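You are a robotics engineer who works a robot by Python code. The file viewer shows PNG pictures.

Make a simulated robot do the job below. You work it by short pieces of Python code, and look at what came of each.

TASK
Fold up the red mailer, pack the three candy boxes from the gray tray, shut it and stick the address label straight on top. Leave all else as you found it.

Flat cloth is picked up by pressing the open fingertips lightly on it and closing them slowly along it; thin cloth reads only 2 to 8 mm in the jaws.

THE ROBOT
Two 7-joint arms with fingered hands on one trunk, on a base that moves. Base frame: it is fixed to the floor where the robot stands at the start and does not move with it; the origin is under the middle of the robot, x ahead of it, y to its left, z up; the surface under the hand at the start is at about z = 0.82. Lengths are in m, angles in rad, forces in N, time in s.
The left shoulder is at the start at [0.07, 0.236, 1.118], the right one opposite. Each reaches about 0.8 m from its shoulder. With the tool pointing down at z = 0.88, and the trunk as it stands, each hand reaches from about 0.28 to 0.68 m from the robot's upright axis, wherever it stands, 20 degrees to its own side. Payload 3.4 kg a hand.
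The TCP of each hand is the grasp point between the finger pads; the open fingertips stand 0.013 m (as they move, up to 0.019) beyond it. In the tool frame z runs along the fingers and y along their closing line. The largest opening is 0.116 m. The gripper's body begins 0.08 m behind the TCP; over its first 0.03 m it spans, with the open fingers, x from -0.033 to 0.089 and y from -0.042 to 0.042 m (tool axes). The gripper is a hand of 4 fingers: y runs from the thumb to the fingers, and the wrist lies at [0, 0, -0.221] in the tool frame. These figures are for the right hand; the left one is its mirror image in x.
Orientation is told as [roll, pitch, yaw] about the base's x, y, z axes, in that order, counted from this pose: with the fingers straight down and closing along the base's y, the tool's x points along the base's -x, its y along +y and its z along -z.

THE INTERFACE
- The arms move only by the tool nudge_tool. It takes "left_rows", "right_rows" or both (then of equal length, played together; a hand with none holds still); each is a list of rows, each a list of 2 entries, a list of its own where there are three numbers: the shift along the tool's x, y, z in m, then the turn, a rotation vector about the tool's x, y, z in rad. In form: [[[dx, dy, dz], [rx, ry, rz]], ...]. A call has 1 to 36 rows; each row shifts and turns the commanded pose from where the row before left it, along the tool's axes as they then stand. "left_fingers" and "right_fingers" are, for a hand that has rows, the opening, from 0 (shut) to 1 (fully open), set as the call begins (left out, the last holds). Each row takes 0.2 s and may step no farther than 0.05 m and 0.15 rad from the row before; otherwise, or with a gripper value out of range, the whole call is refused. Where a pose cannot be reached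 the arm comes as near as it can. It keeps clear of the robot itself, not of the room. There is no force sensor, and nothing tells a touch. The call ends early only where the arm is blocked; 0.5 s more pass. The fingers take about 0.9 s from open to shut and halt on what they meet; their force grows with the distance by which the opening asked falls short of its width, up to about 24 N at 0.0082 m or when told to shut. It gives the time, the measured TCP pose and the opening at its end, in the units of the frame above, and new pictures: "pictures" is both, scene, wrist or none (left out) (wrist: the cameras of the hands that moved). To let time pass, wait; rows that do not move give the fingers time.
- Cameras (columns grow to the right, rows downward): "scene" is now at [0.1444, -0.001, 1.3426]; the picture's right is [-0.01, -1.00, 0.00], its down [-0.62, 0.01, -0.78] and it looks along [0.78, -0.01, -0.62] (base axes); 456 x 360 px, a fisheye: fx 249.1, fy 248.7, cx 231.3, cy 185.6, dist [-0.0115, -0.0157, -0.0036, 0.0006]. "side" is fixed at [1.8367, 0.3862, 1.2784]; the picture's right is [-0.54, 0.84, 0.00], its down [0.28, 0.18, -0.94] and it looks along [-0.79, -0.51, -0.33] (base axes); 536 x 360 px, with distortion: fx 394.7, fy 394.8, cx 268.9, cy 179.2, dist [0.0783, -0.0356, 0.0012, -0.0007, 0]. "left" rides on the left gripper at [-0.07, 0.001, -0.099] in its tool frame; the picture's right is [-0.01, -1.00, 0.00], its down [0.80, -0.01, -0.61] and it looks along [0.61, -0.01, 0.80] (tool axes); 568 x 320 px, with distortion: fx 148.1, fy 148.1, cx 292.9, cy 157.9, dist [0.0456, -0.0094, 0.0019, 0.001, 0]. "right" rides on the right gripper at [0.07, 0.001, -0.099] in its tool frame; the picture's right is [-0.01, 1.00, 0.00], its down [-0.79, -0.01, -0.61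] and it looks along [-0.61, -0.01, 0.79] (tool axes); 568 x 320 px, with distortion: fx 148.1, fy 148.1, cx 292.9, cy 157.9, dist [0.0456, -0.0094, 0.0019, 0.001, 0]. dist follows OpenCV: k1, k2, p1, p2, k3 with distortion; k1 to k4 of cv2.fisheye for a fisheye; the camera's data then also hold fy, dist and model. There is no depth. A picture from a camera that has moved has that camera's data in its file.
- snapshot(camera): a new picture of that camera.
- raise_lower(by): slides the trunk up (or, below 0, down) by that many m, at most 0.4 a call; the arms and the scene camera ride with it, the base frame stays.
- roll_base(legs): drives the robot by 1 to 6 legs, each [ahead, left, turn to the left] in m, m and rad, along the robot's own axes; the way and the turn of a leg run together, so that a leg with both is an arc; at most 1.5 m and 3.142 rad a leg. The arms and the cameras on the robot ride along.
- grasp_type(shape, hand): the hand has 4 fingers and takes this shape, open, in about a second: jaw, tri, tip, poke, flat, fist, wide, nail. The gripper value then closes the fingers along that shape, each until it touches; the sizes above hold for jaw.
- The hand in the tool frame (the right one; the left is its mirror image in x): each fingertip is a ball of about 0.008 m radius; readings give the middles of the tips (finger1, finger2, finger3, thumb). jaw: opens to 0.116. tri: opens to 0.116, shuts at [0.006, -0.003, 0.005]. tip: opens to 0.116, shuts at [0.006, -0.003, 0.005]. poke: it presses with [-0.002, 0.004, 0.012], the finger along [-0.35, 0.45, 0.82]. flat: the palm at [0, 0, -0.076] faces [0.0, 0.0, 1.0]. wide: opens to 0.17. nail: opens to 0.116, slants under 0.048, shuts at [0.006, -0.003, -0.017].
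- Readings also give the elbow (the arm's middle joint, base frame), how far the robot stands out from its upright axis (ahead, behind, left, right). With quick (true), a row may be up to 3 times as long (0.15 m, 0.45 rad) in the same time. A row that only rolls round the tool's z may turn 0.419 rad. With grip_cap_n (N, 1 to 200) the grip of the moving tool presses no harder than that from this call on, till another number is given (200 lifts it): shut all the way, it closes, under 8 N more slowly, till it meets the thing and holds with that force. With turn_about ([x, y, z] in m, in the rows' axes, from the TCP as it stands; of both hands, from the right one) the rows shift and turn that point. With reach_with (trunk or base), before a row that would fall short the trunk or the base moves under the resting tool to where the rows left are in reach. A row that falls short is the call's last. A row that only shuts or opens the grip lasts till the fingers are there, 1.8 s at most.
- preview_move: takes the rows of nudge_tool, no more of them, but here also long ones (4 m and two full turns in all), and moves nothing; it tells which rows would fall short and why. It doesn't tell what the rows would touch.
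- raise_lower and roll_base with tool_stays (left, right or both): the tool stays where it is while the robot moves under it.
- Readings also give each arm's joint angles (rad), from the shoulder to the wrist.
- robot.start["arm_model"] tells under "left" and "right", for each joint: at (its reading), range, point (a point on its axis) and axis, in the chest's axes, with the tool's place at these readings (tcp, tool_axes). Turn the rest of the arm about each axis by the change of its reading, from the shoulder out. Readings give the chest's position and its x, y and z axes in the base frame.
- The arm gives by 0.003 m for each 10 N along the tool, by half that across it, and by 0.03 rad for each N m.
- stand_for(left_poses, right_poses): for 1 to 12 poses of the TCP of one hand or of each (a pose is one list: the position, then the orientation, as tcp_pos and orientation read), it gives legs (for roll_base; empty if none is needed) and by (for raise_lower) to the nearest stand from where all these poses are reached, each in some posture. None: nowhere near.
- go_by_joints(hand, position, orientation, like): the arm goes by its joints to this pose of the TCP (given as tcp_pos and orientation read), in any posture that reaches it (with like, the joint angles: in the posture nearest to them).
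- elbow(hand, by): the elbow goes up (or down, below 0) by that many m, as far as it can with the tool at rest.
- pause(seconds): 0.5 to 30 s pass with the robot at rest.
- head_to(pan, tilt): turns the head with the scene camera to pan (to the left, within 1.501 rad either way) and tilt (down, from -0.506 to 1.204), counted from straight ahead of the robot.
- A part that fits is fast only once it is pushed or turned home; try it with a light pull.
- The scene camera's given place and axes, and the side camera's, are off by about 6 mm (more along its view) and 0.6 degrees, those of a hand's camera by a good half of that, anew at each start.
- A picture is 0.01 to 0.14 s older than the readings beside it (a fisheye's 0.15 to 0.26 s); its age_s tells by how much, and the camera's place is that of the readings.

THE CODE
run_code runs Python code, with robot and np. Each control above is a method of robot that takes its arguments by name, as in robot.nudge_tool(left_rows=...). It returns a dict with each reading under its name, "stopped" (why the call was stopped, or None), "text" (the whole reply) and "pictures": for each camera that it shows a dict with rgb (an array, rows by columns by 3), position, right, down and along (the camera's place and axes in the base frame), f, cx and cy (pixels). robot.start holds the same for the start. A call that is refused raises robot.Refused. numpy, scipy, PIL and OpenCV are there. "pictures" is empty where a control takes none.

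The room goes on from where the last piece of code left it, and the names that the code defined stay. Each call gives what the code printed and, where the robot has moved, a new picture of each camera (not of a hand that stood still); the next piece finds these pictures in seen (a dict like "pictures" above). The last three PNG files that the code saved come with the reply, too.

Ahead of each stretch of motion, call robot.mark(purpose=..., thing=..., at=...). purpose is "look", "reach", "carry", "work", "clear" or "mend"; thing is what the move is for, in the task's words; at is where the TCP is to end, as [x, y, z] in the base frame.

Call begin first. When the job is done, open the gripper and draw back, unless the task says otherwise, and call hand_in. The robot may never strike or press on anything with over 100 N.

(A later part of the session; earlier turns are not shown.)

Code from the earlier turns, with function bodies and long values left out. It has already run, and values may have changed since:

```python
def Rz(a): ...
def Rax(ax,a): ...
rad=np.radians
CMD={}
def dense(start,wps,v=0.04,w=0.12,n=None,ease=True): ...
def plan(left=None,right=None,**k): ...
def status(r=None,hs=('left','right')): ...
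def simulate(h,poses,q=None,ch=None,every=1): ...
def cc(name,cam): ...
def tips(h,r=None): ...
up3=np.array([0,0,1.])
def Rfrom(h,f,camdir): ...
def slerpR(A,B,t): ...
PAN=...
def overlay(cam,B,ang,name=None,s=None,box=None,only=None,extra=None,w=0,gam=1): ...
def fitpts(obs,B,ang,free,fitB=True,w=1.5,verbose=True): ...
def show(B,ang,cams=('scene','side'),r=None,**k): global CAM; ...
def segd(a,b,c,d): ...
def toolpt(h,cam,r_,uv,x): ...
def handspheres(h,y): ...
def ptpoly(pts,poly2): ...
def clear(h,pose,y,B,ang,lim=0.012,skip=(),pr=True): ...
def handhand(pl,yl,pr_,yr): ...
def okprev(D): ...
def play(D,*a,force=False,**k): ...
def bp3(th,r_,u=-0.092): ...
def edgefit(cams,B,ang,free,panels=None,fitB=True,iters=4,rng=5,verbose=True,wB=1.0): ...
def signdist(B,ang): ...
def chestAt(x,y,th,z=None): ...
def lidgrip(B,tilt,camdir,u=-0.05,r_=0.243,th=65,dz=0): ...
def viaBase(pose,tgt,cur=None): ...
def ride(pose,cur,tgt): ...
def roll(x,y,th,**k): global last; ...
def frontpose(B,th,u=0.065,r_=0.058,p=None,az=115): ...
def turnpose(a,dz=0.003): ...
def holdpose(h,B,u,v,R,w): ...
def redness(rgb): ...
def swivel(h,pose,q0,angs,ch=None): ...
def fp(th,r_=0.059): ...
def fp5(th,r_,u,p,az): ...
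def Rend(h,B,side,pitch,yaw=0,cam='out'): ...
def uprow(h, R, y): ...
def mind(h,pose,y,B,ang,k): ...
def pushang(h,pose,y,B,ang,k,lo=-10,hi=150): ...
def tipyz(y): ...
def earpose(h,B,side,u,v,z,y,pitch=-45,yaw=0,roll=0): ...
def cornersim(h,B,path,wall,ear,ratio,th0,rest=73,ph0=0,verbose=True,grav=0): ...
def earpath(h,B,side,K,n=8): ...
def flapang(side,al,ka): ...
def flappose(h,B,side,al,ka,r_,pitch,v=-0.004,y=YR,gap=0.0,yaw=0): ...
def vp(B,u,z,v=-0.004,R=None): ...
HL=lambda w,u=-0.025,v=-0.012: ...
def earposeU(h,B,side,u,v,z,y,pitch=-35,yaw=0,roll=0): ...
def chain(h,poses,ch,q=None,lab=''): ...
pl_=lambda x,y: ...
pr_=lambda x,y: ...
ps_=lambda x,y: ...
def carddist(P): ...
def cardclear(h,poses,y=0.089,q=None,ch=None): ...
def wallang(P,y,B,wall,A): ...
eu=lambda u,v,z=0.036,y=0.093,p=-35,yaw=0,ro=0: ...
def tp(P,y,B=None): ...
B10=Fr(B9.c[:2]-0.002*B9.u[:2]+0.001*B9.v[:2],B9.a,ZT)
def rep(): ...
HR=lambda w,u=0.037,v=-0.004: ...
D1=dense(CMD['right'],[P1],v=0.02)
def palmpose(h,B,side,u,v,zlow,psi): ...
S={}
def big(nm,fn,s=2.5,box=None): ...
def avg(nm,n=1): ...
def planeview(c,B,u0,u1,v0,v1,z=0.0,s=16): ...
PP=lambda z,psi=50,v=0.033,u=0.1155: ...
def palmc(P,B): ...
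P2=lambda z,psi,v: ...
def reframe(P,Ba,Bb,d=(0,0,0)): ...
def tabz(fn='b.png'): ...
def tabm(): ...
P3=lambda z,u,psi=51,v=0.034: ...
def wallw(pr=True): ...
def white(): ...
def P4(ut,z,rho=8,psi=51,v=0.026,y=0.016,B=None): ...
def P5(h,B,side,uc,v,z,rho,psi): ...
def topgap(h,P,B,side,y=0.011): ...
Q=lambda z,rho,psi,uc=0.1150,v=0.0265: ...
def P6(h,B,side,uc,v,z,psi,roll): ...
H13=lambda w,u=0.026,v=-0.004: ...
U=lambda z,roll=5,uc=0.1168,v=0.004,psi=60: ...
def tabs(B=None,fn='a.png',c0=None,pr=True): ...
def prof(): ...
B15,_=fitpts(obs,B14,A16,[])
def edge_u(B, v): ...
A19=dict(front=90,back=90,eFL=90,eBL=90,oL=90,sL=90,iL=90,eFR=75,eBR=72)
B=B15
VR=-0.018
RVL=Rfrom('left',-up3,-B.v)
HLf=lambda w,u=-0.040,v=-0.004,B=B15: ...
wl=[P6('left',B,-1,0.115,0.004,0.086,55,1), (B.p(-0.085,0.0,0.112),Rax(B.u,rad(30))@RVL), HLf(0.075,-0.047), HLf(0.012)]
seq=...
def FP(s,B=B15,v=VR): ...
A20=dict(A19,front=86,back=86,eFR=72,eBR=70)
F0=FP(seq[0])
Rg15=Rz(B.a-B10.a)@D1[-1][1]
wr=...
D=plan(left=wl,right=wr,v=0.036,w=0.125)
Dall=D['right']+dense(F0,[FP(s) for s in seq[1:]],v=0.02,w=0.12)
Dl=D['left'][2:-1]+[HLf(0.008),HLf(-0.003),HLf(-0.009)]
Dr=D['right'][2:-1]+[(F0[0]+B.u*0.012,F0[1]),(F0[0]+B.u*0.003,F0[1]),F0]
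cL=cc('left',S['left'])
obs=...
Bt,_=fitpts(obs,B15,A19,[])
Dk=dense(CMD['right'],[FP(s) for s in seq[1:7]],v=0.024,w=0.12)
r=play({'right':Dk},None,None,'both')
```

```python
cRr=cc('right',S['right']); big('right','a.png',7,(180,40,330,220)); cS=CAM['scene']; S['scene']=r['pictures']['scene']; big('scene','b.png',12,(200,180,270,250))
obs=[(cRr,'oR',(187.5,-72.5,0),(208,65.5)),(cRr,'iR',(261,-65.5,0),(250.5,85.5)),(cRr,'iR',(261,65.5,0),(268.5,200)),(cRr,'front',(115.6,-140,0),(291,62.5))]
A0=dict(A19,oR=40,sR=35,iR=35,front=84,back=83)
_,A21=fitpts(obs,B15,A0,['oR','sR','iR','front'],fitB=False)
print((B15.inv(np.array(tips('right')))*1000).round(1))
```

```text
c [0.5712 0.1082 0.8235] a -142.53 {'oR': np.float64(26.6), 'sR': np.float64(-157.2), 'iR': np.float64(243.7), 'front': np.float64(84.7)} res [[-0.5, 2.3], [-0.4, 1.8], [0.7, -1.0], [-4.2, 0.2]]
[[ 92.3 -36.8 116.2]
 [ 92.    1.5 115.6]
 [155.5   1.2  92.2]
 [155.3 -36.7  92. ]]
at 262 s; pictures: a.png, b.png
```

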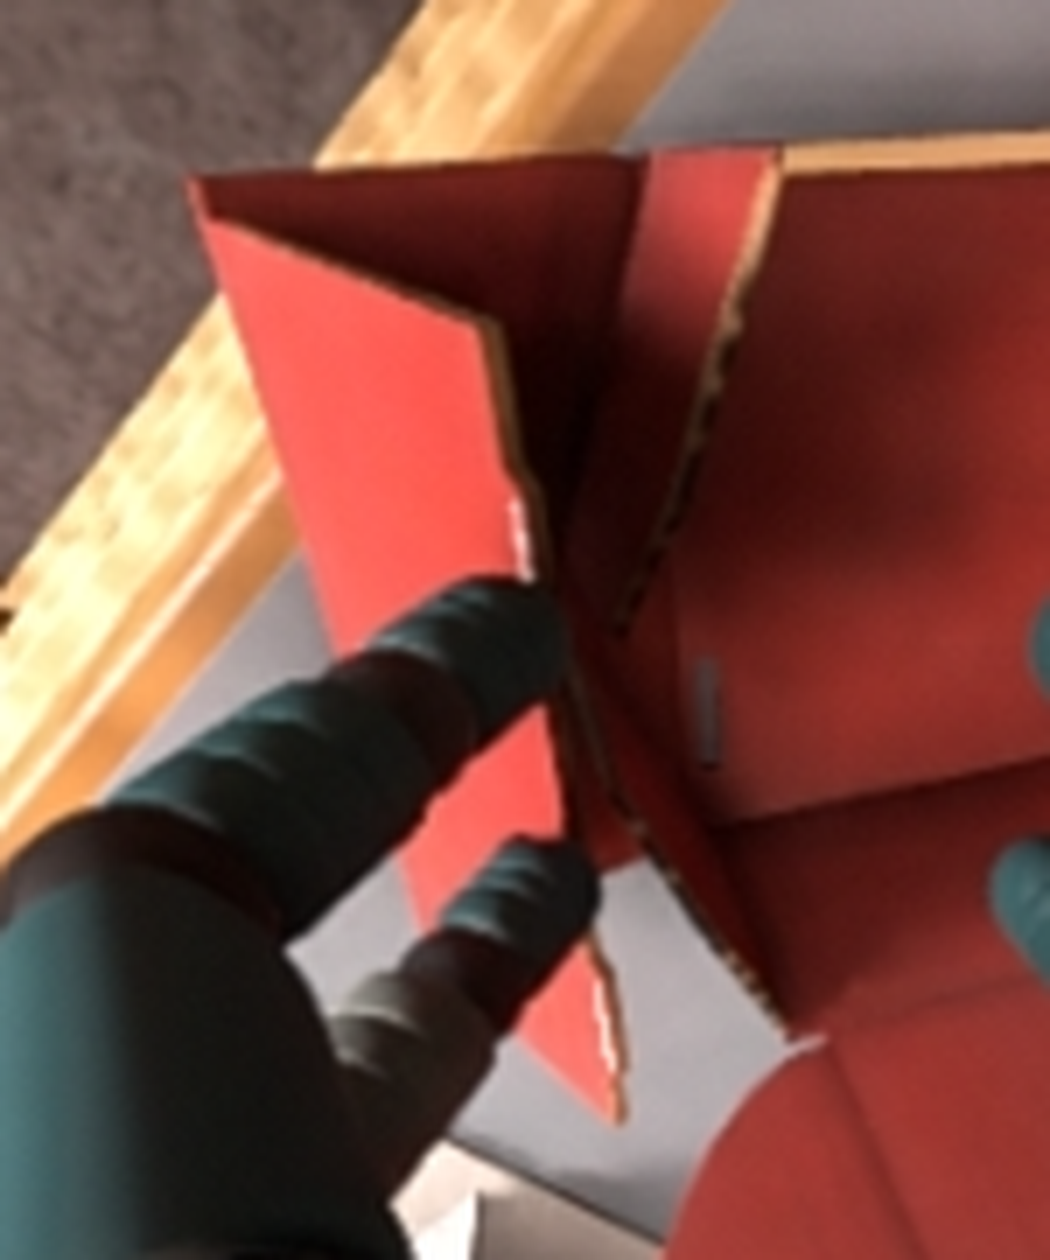

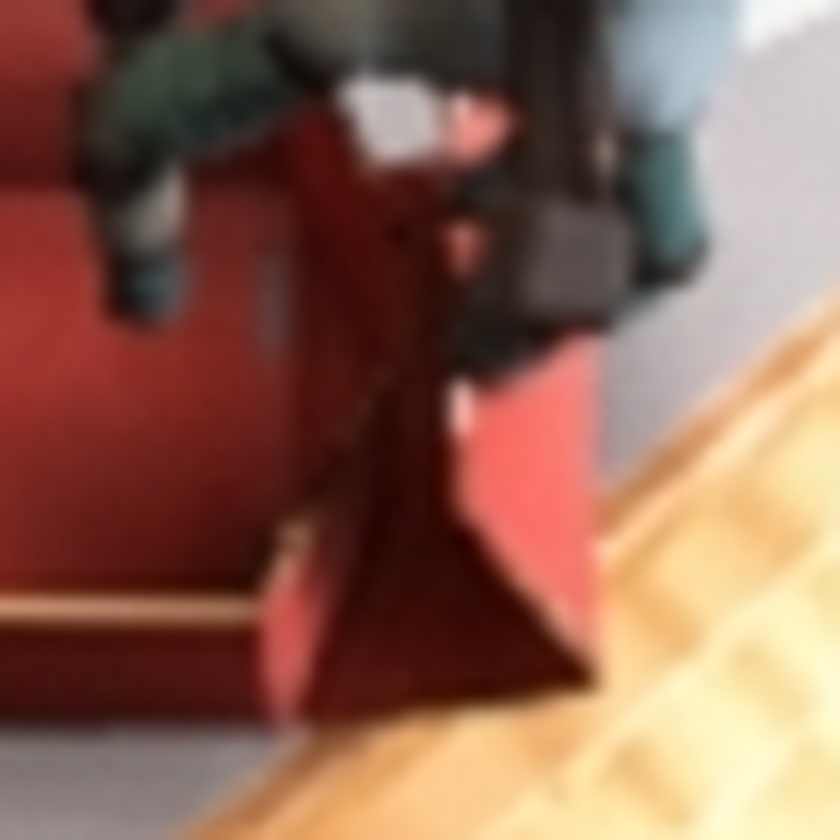

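```python
def OP(uo,zo,p,v=0.0,y=0.028,B=B15):
    R=Rend('right',B,1,p,0,'front') if p>-89.9 else Rax(-B.v,rad(-p-60))@Rend('right',B,1,-60,0,'front')
    inb=Rax(-B.v,rad(-p))@up3
    return (B.p(uo/1000,v/1000,zo/1000)+inb*y-R[:,2]*tipyz(y),R)
print((B15.inv(OP(155.4,92,-71,-18,0.034)[0])*1000).round(1),(B15.inv(CMD['right'][0])*1000).round(1))
Aw=dict(A19,front=84,back=83)
steps=[((178,74,-71,-13),27,78,70),((199,56,-68,-7),27,50,70),((208,36,-63,-2),20,30,70),((203,23,-62,0),14,24,70),
       ((179,27,-70,0),33,15,90),((181,45,-85,0),43,15,92),((172,57,-86,0),55,15,100),((160,67,-86,0),64,15,84),((145,66,-88,0),74,15,87),((129.5,61,-88,0),89,15,90)]
for w,al,ka,e in steps:
    P=OP(*w); A=dict(Aw,eFR=e,eBR=e,**flapang(1,al,ka)); print(w,al,handhand(HLf(0),0.028,P,0.028)[0],end=''); clear('right',P,0.028,B15,A,lim=0.008)
D1_=dense(CMD['right'],[OP(*s[0]) for s in steps[:4]],v=0.016,w=0.1); D2_=dense(D1_[-1],[OP(*s[0]) for s in steps[4:]],v=0.012,w=0.1)
print(len(D1_),len(D2_),min(cardclear('right',D1_+D2_,0.04)),okprev({'right':D1_+D2_}))
```

```text
[124.5 -18.  106.8] [124.7 -18.  108.3]
(178, 74, -71, -13) 27 0.102   right iR: tipc- -4, tipb- -4, distb- 2, distc- 2
(199, 56, -68, -7) 27 0.119   right iR: tipc- 0, tipb- 0, distb- 4, distc- 4
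(208, 36, -63, -2) 20 0.128   right iR: tipc- -2, tipb- -2, distb- 0, distc- 0
(203, 23, -62, 0) 14 0.123   right eBR: distb+ 6, tipb+ 6 | eFR: distc+ 6, tipc+ 6 | sR: tipc- 3, tipb- 3 | iR: proxc- -13, proxb- -13, tipb- -6, tipc- -6
(179, 27, -70, 0) 33 0.093   right eBR: distb+ -2, tipb+ 1 | eFR: distc+ -2, tipc+ 1 | oR: distc- -1, distb- -1, tipb- -1, tipc- -1 | sR: distc- -2, distb- -2, tipc- -0, tipb- -0 | iR: proxc- -13, proxb- -13, distb- -2, distc- -2
(181, 45, -85, 0) 43 0.082   right eBR: distb+ -4, tipb+ 2 | eFR: distc+ -4, tipc+ 2 | oR: tipb- 2, tipc- 2, distb- 7, distc- 7 | sR: tipb- -0, tipc- -0, distb- 2, distc- 2 | iR: proxc- -10, proxb- -10, distb- -2, distc- -2
(172, 57, -86, 0) 55 0.077   right eBR: distb+ 1, tipb+ 1 | eFR: distc+ 1, tipc+ 1 | oR: tipc- 4, tipb- 4 | sR: tipc- 2, tipb- 2, distb- 5, distc- 5 | iR: proxc- -9, proxb- -9, tipb- 2, tipc- 2
(160, 67, -86, 0) 64 0.071   right oR: tipc- 4, tipb- 4 | sR: tipc- -1, tipb- -1, distc- 4, distb- 4 | iR: tipc- -1, tipb- -1, proxb- -1, proxc- -1
(145, 66, -88, 0) 74 0.055   right oR: tipc- -2, tipb- -2, distb- 4, distc- 4 | sR: tipc- -3, tipb- -3, distb- -0, distc- -0 | iR: tipc- -2, tipb- -2, distb- -0, distc- -0
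(129.5, 61, -88, 0) 89 0.039   right eBR: tipb- 4 | eFR: tipc- 4 | oR: tipc- -0, tipb- -0, distb- 3, distc- 3 | sR: tipc- 1, tipb- 1, distb- 3, distc- 3 | iR: palm 2, distc- 5, distb- 5, tipc- 7
8 11 86 True
at 262 s; pictures: scene, side
```

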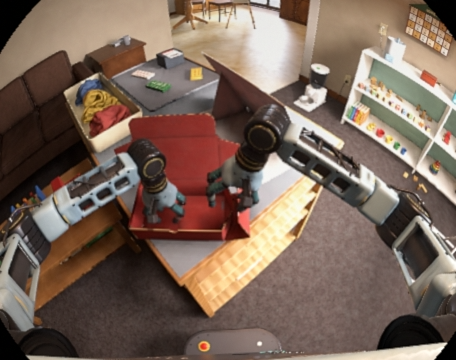

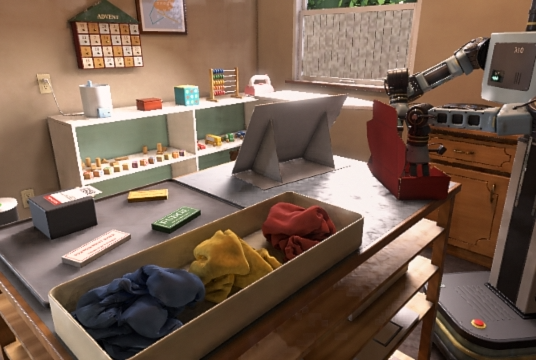

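```python
robot.mark(purpose='mend',thing='red mailer right side flap and ears',at=D1_[-1][0].round(3).tolist())
r=play({'right':D1_},None,0.235,'both')
print((B15.inv(np.array(tips('right')))*1000).round(1))
S['right']=r['pictures']['right']; S['left']=robot.snapshot(camera='left')['pictures']['left']; S['scene']=r['pictures']['scene']
big('right','a.png',2.4); big('scene','b.png',9,(190,160,300,255)); big('left','c.png',4,(0,0,220,320))
```

```text
right [ 0.4268 -0.0031  0.8629] rpy [ 0.49   0.001 -0.922] err mm [-1.6 -1.9  0.3] rad [ 0.002 -0.    -0.005] w 0.0404 q [0.73, 0.613, -0.948, 1.663, 1.244, -1.3, -0.742] elb [0.0412, -0.0245, 1.0412]
t 264.2 stopped None base [0.1723, 0.4016, -0.863] chest [0.1724, 0.4014, 1.2105]
[[155.3 -17.8  47.2]
 [155.4  20.1  47.8]
 [205.7  18.5  22. ]
 [206.2 -18.3  20.8]]
at 264 s; pictures: scene, right, side, a.png, b.png, c.png
```

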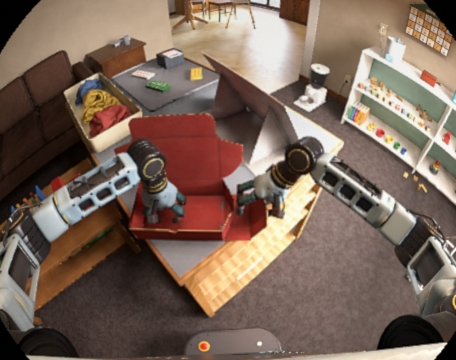

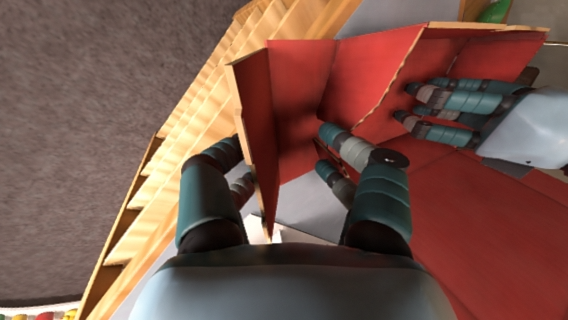

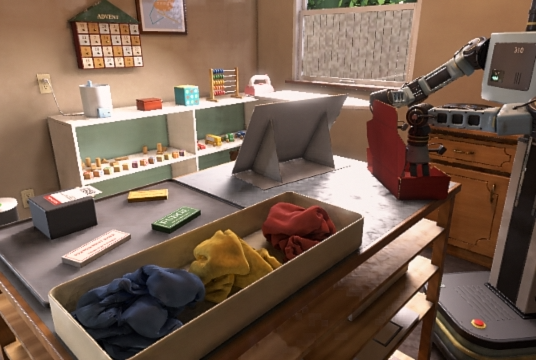

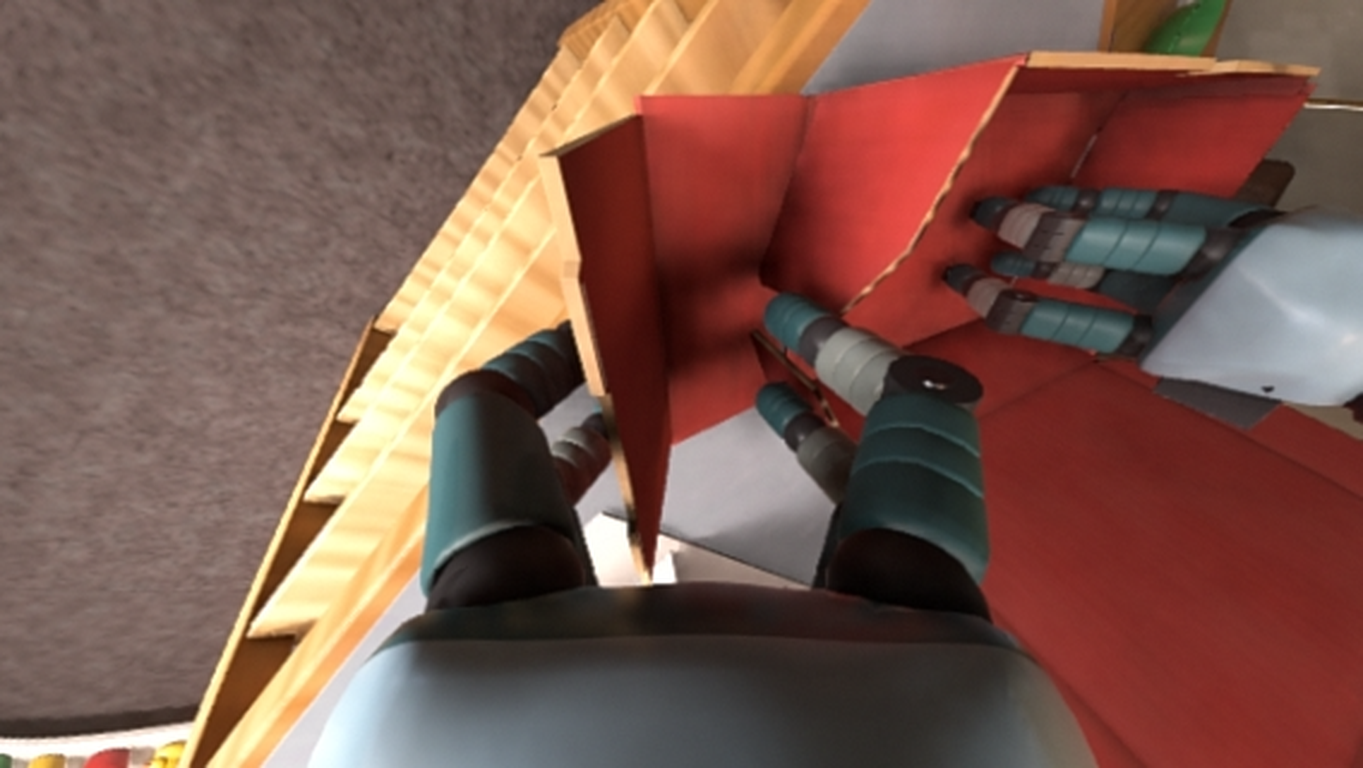

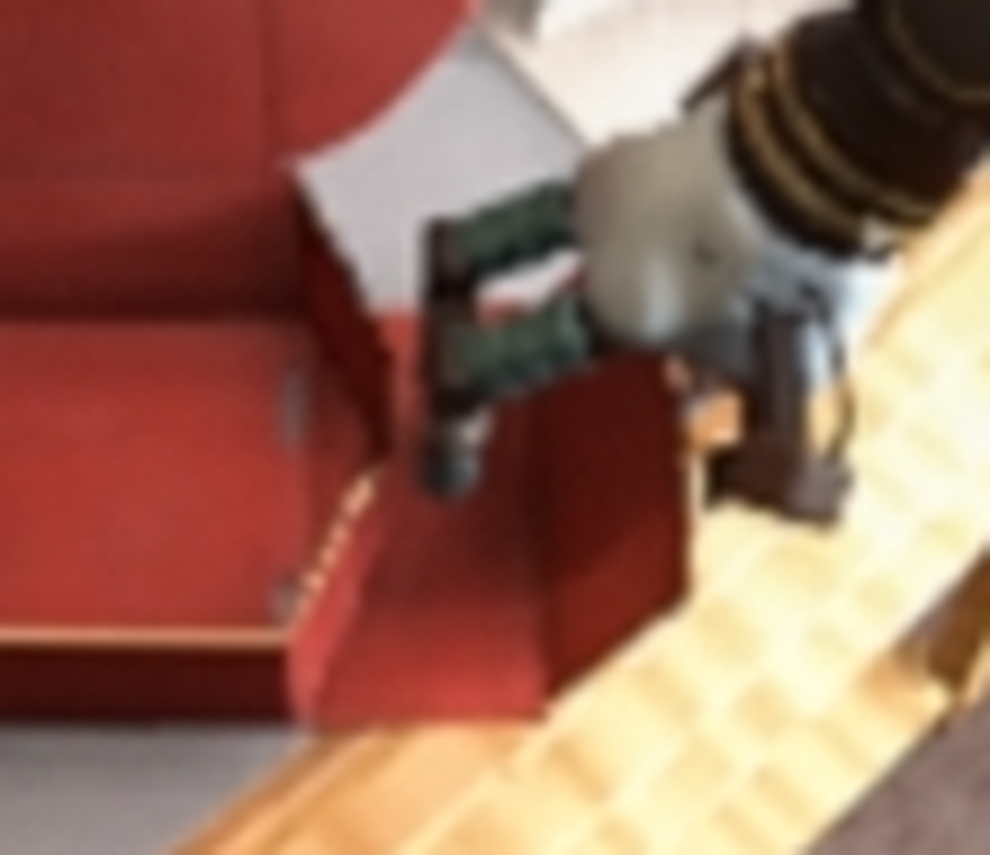

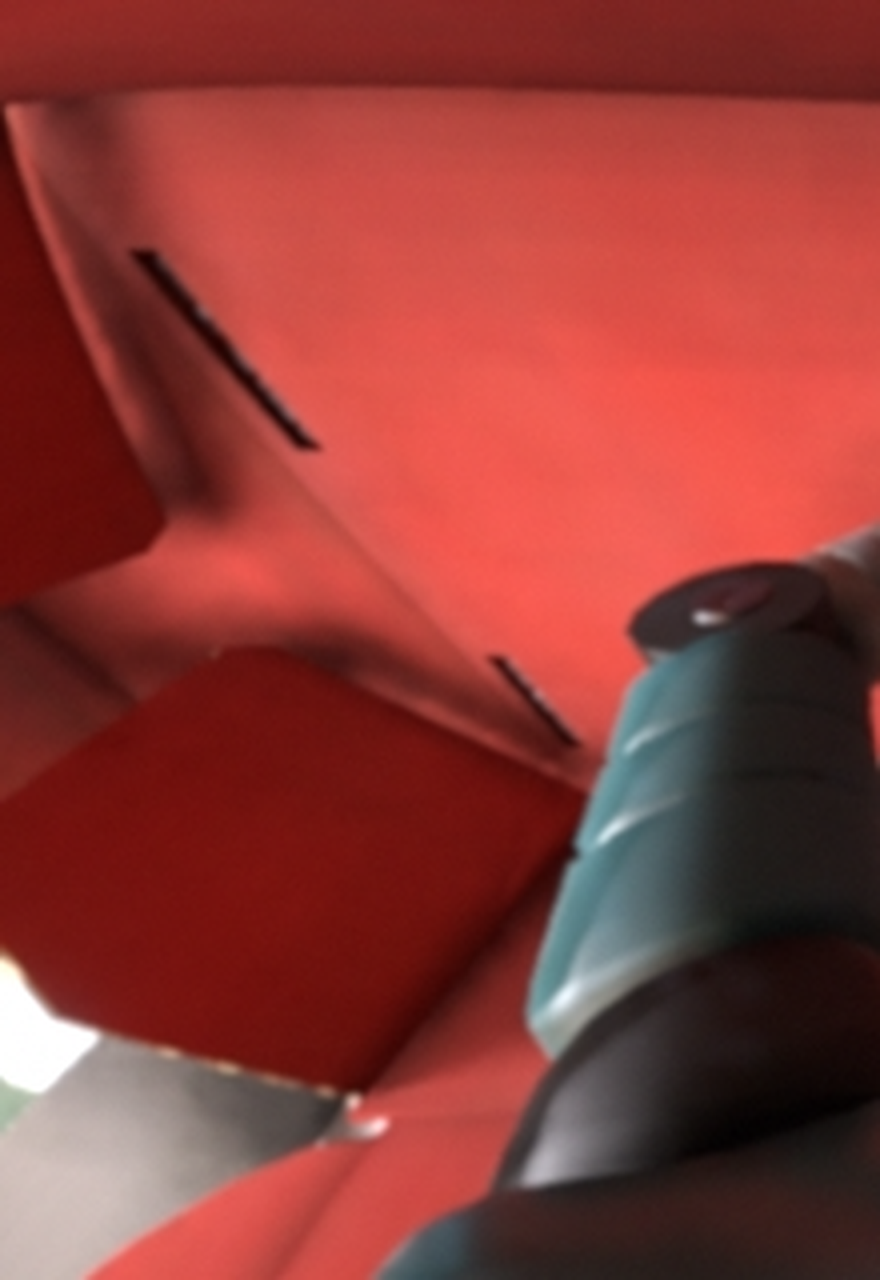

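```python
robot.mark(purpose='work',thing='red mailer: right ears and side wall',at=[float(x) for x in D2_[-1][0]])
r=play({'right':D2_},None,0.235,'both')
status()
S=dict(r['pictures'])
for c in ('left','side'):
    S[c]=robot.snapshot(camera=c)['pictures'][c]
big('right','a.png',2); big('scene','b.png',3,(120,60,400,300)); big('left','c.png',2)
```

```text
right [0.488  0.0411 0.9001] rpy [ 0.006 -0.003 -0.925] err mm [-2.5 -5.3 11.2] rad [-0.02   0.021 -0.008] w 0.0456 q [1.059, 0.141, -1.185, 1.368, 1.007, -1.728, -0.436] elb [0.1855, 0.0035, 1.0827]
t 267.0 stopped None base [0.1723, 0.4015, -0.863] chest [0.1702, 0.4021, 1.2116]
left [0.5999 0.1324 0.8359] rpy [-0.008  0.009  2.219] err mm [-0.6 -3.3 10.4] rad [-0.002 -0.012 -0.006] w 0.038 q [0.984, 0.621, -1.271, 1.581, 1.093, -1.513, -0.723] elb [0.6371, 0.4349, 1.0836]
right [0.488  0.0411 0.9001] rpy [ 0.006 -0.003 -0.925] err mm [-2.5 -5.3 11.2] rad [-0.02   0.021 -0.008] w 0.0456 q [1.059, 0.141, -1.185, 1.368, 1.007, -1.728, -0.436] elb [0.1855, 0.0035, 1.0827]
t 267.0 stopped None base [0.1723, 0.4015, -0.863] chest [0.1702, 0.4021, 1.2116]
at 267 s; pictures: scene, right, side, a.png, b.png, c.png
```

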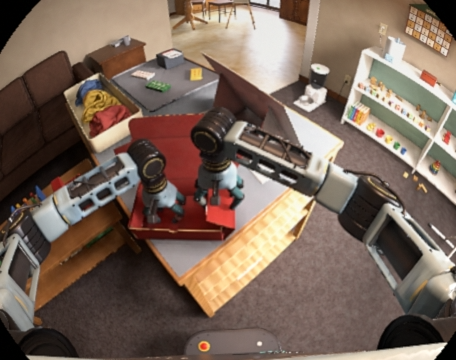

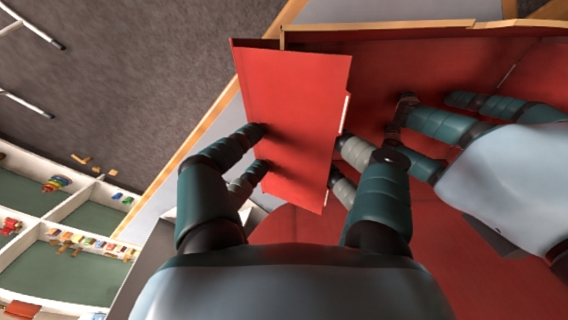

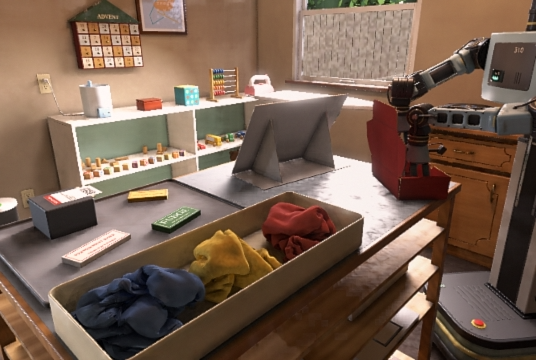

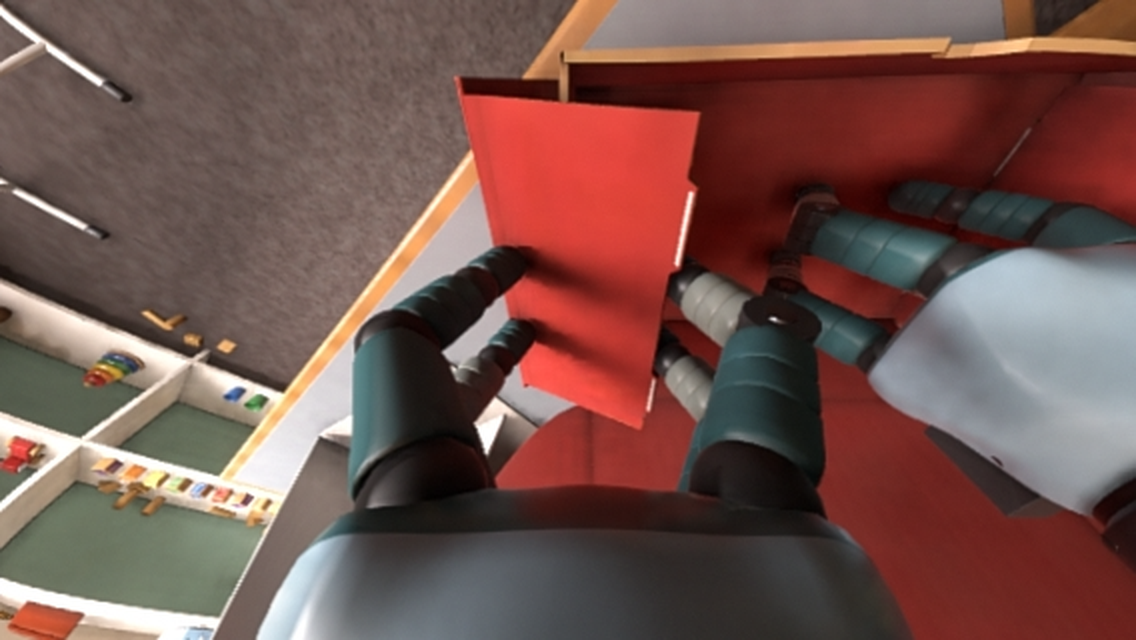

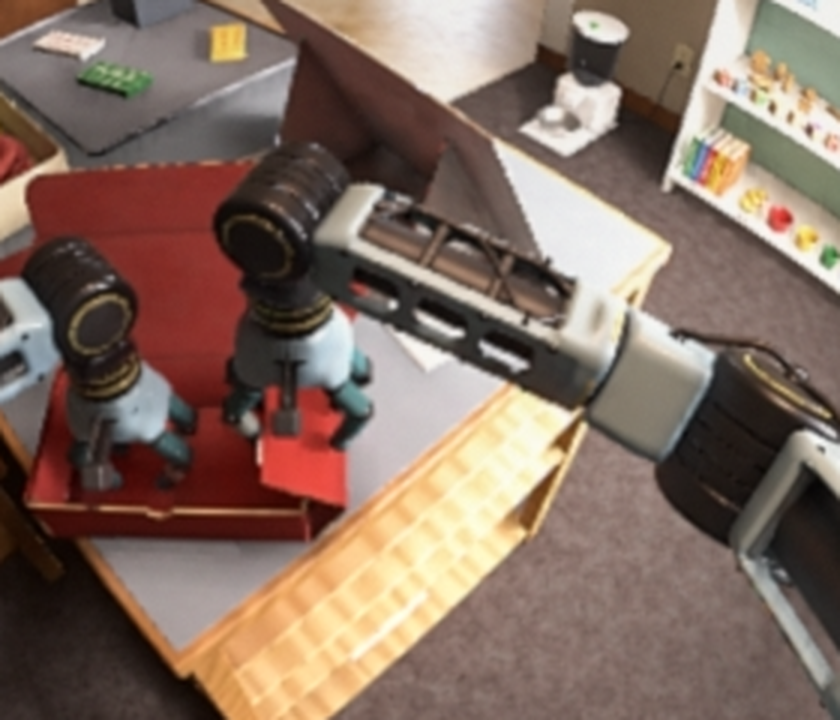

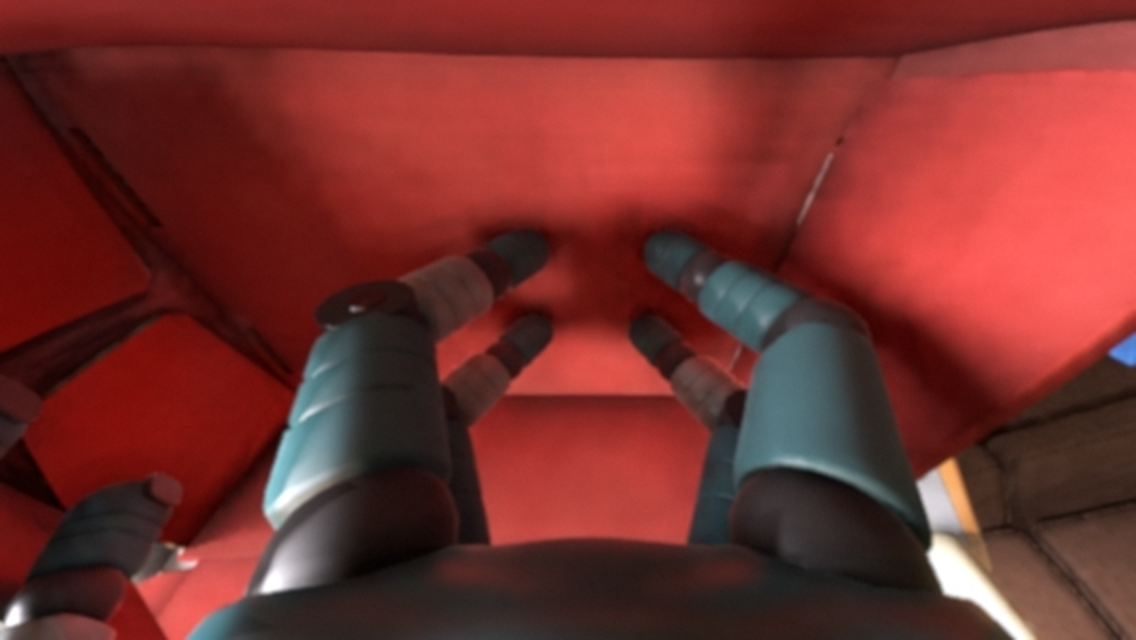

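```python
print(Aw)
print(np.round(B15.inv(np.array(tips('right')))*1000,1))
print({k:np.round(np.array(PAN[k][3])*1000,1).tolist() for k in ('oR','sR','iR','eFR','eBR')})
```

```text
{'front': 84, 'back': 83, 'eFL': 90, 'eBL': 90, 'oL': 90, 'sL': 90, 'iL': 90, 'eFR': 75, 'eBR': 72}
[[ 79.  -17.3  71.8]
 [ 77.9  21.6  71.5]
 [139.4  20.3  71.3]
 [139.  -15.7  71.3]]
{'oR': [[119100.0, -72500.0], [187500.0, -72500.0], [187500.0, 72500.0], [119100.0, 72500.0]], 'sR': [[187500.0, -68500.0], [194600.0, -68500.0], [194600.0, 68500.0], [187500.0, 68500.0]], 'iR': [[194600.0, -68500.0], [261000.0, -65500.0], [261000.0, 65500.0], [194600.0, 68500.0]], 'eFR': [[115600.0, -75000.0], [183500.0, -76000.0], [183500.0, -122000.0], [160000.0, -134000.0], [115600.0, -136500.0]], 'eBR': [[115600.0, 75000.0], [183500.0, 76000.0], [183500.0, 122000.0], [160000.0, 134000.0], [115600.0, 136500.0]]}
at 267 s; pictures: none, as the robot has not moved
```

```python
cR=cc('right',S['right']); cS=cc('scene',S['scene']); cL=cc('left',S['left'])
A0=dict(Aw); A0.update(oR=70,sR=45,iR=45,eFR=90,eBR=90)
obs=[(cR,'iR',(261,-65.5,-1.5),(350,56.5)),(cR,'iR',(261,65.5,-1.5),(321,214)),(cR,'iR',(194.6,-68.5,-1.5),(235,47.5)),(cR,'oR',(187.5,-72.5,-1.5),(228.5,39)),(cR,'iR',(194.6,68.5,-1.5),(262.5,192.5)),
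     (cR,'front',(115.6,-139.4,0),(282,28))]
B16,A21=fitpts(obs,B15,A0,['oR','sR','iR','front'],fitB=False)
B16b,A21b=fitpts(obs,B15,A0,['oR','sR','iR','front'],fitB=True)
overlay(cR,B15,A21,'a.png',box=(150,0,520,260)); overlay(cL,B15,A21,'b.png',box=(0,0,568,320)); overlay(cS,B15,A21,'c.png',box=(120,130,280,260))
```

```text
c [0.5712 0.1082 0.8235] a -142.53 {'oR': np.float64(68.1), 'sR': np.float64(74.2), 'iR': np.float64(15.6), 'front': np.float64(83.9)} res [[-0.5, 3.3], [0.4, -0.8], [0.6, 4.1], [-2.1, 3.9], [2.7, 3.3], [-7.9, 0.5]]
c [0.5738 0.1109 0.8235] a -143.13 {'oR': np.float64(65.1), 'sR': np.float64(66.7), 'iR': np.float64(24.6), 'front': np.float64(85.2)} res [[-0.2, 0.0], [-1.2, -0.4], [0.3, -0.2], [-0.3, -0.4], [1.5, 1.9], [0.1, -0.0]]
a.png box (150, 0, 520, 260) s 3.846
b.png box (0, 0, 568, 320) s 2.641
c.png box (120, 130, 280, 260) s 7.692
at 267 s; pictures: a.png, b.png, c.png
```

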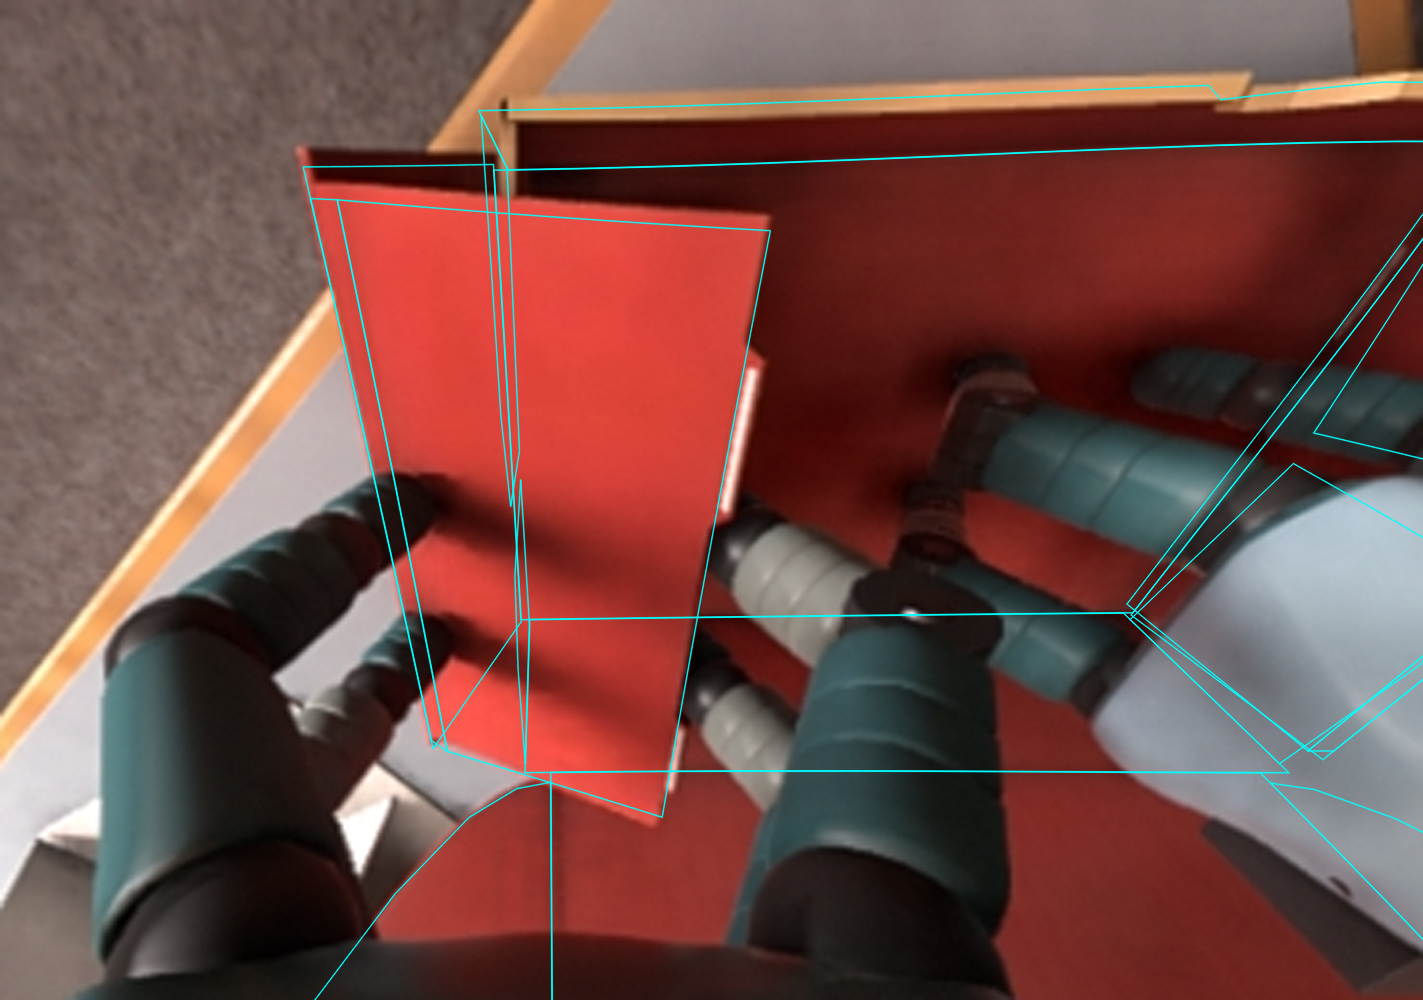

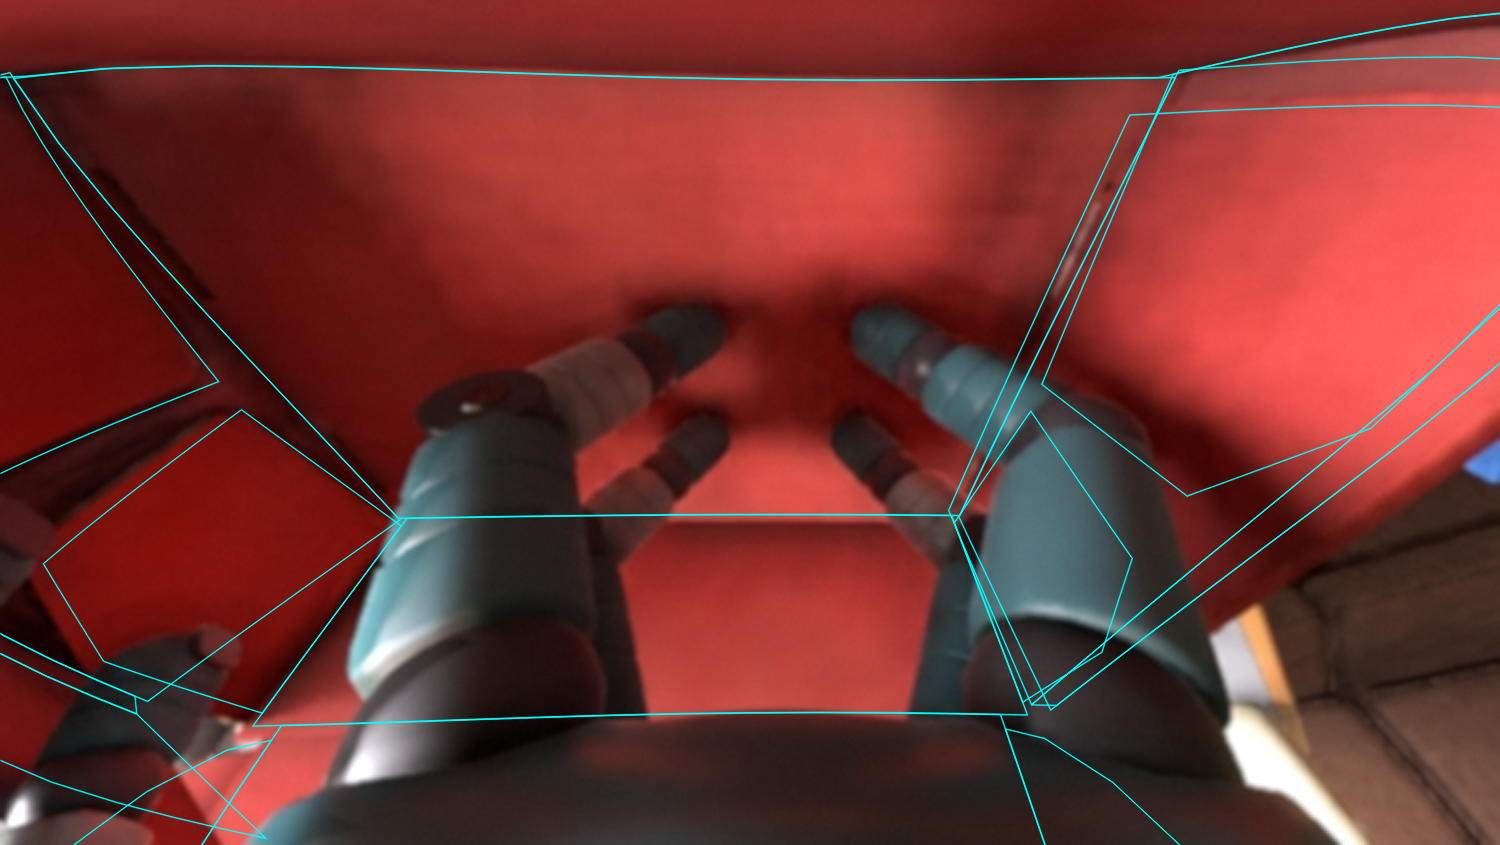

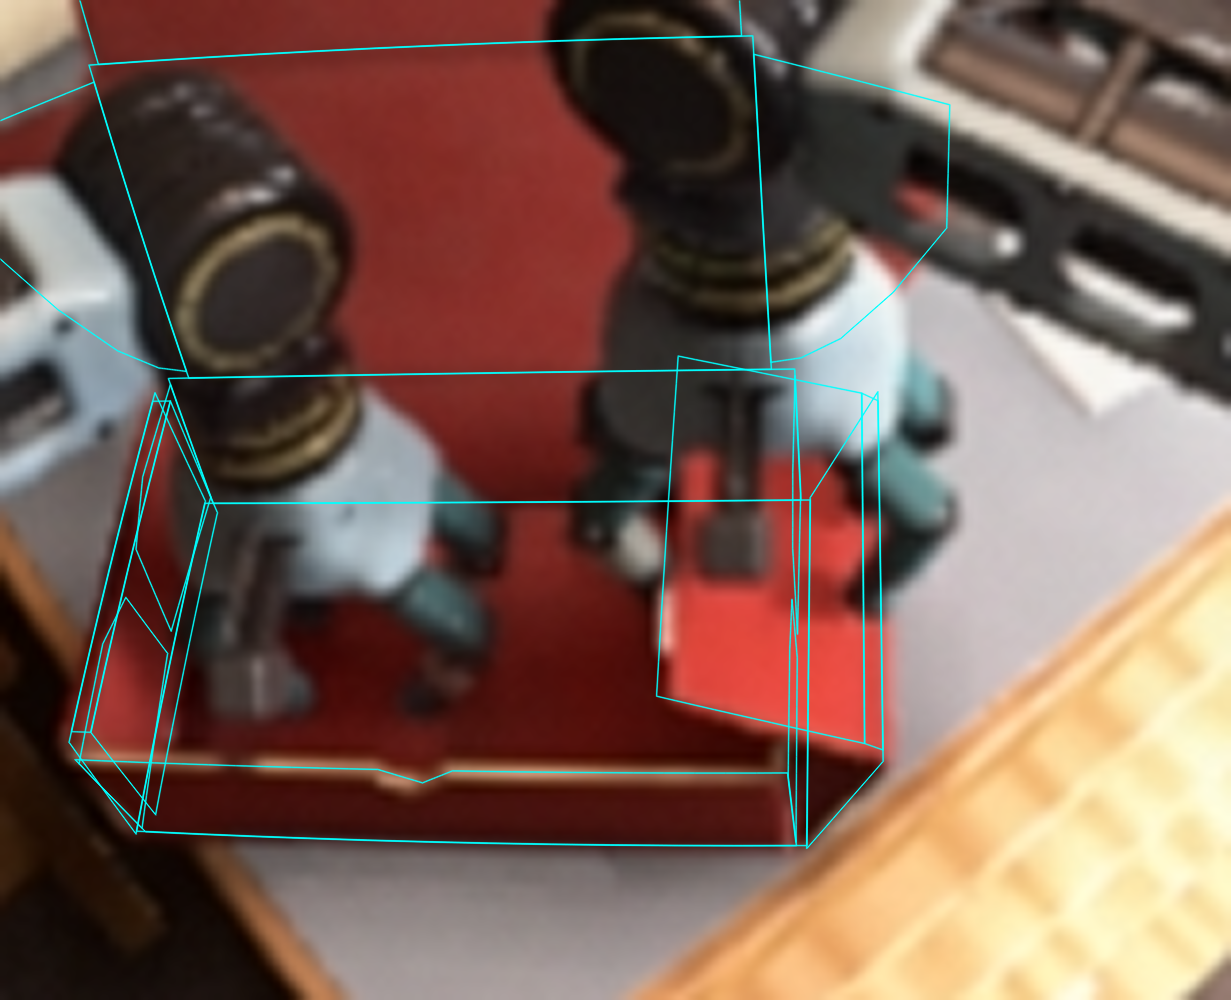

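```python
def IP(ui,zi,p,v=0.0,y=0.028,B=B15):
    P=OP(ui,zi,p,v,y,B); inb=Rax(-B.v,rad(-p))@up3
    return (P[0]-2*y*inb,P[1])
fw=lambda y:(2*y-0.016)/0.17
PL=CMD['left']
for nm,P,y in [('a',OP(137,68,-78,1,0.040),0.040),('b',OP(137,69,-60,1,0.040),0.040),('c',OP(136,69,-42,1,0.040),0.040),('d',OP(130,72,-52,1,0.024),0.024),('e',OP(122,76,-70,1,0.024),0.024),('f',IP(74,85,-85,1,0.024),0.024),('g',IP(63,72,-90,1,0.034),0.034),('h',FP(seq[-2],B15,0.001),0.034),('i',FP(seq[-1],B15,0.001),0.034)]:
    print(nm,np.round(B15.inv(P[0])*1000),'hh',handhand(PL,0.028,P,y)); clear('right',P,y,B15,A21,skip=('oR','sR','iR'))
```

```text
a [99.  1. 81.] hh (0.041, 'proxb+', 'tipb+')
   right 
b [105.   1.  93.] hh (0.058, 'palm', 'tipc+')
   right 
c [113.   1. 102.] hh (0.074, 'palm', 'tipc+')
   right 
d [113.   1.  89.] hh (0.079, 'proxb+', 'tipb+')
   right eBR: tipb- 8 | eFR: tipc- 9
e [100.   1.  87.] hh (0.06, 'palm', 'distc+')
   right eBR: tipb- 6 | eFR: tipc- 7
f [98.  1. 86.] hh (0.042, 'palm', 'distc+')
   right eBR: tipb- 10 | eFR: tipc- 12
g [97.  1. 76.] hh (0.031, 'palm', 'distc+')
   right eBR: tipb- 9 | eFR: tipc- 10
h [103.   1.  65.] hh (0.037, 'palm', 'distc+')
   right eBR: tipb- 12 | eFR: tipc- 12
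i [109.   1.  50.] hh (0.039, 'proxc+', 'distc+')
   right
at 267 s; pictures: none, as the robot has not moved
```

```python
D=plan(right=[OP(136,68,-80,1,0.040),OP(137,69,-62,1,0.040),OP(136,69,-43,1,0.040)],v=0.02,w=0.12)
print(len(D['right']),cardclear('right',D['right'],0.04))
simulate('right',D['right'],every=3)
robot.mark(purpose='work',thing='red mailer: right inner wall',at=[float(x) for x in D['right'][-1][0]])
r=play(D,None,fw(0.040),'both')
print(np.round(B15.inv(np.array(tips('right')))*1000,1))
S=dict(r['pictures']); S['left']=robot.snapshot(camera='left')['pictures']['left']
big('right','a.png',2); big('scene','b.png',4,(120,100,340,280))
```

```text
8 [141, 130, 117, 103, 91, 84, 82, 83]
0 [0.493 0.047 0.895] q [ 1.03  0.16 -1.15  1.38  1.02 -1.67 -0.46] elb [0.176 0.002 1.078] wr [0.477 0.035 1.116] e 0.0000 0.000
3 [0.491 0.045 0.913] q [ 0.89  0.35 -0.98  1.58  1.14 -1.47 -0.55] elb [ 0.119 -0.012  1.053] wr [ 0.418 -0.011  1.115] e 0.0000 0.000
6 [0.484 0.04  0.923] q [ 0.69  0.47 -0.81  1.66  1.33 -1.25 -0.76] elb [ 0.067 -0.006  1.026] wr [ 0.362 -0.053  1.083] e 0.0000 0.000
7 [0.483 0.039 0.925] q [ 0.66  0.49 -0.78  1.66  1.37 -1.22 -0.81] elb [ 0.06  -0.003  1.022] wr [ 0.354 -0.059  1.076] e 0.0000 0.000
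right [0.4811 0.0375 0.928 ] rpy [ 0.817 -0.005 -0.919] err mm [-1.8 -1.8  3.2] rad [-0.006 -0.    -0.002] w 0.0635 q [0.667, 0.517, -0.799, 1.679, 1.384, -1.201, -0.803] elb [0.0582, -0.0083, 1.0242]
t 269.6 stopped None base [0.1723, 0.4016, -0.863] chest [0.1717, 0.4037, 1.212]
[[ 82.9 -18.6 131.4]
 [ 83.5  20.6 130.6]
 [138.5  19.9  71.3]
 [137.1 -16.4  72.7]]
at 270 s; pictures: scene, right, side, a.png, b.png
```

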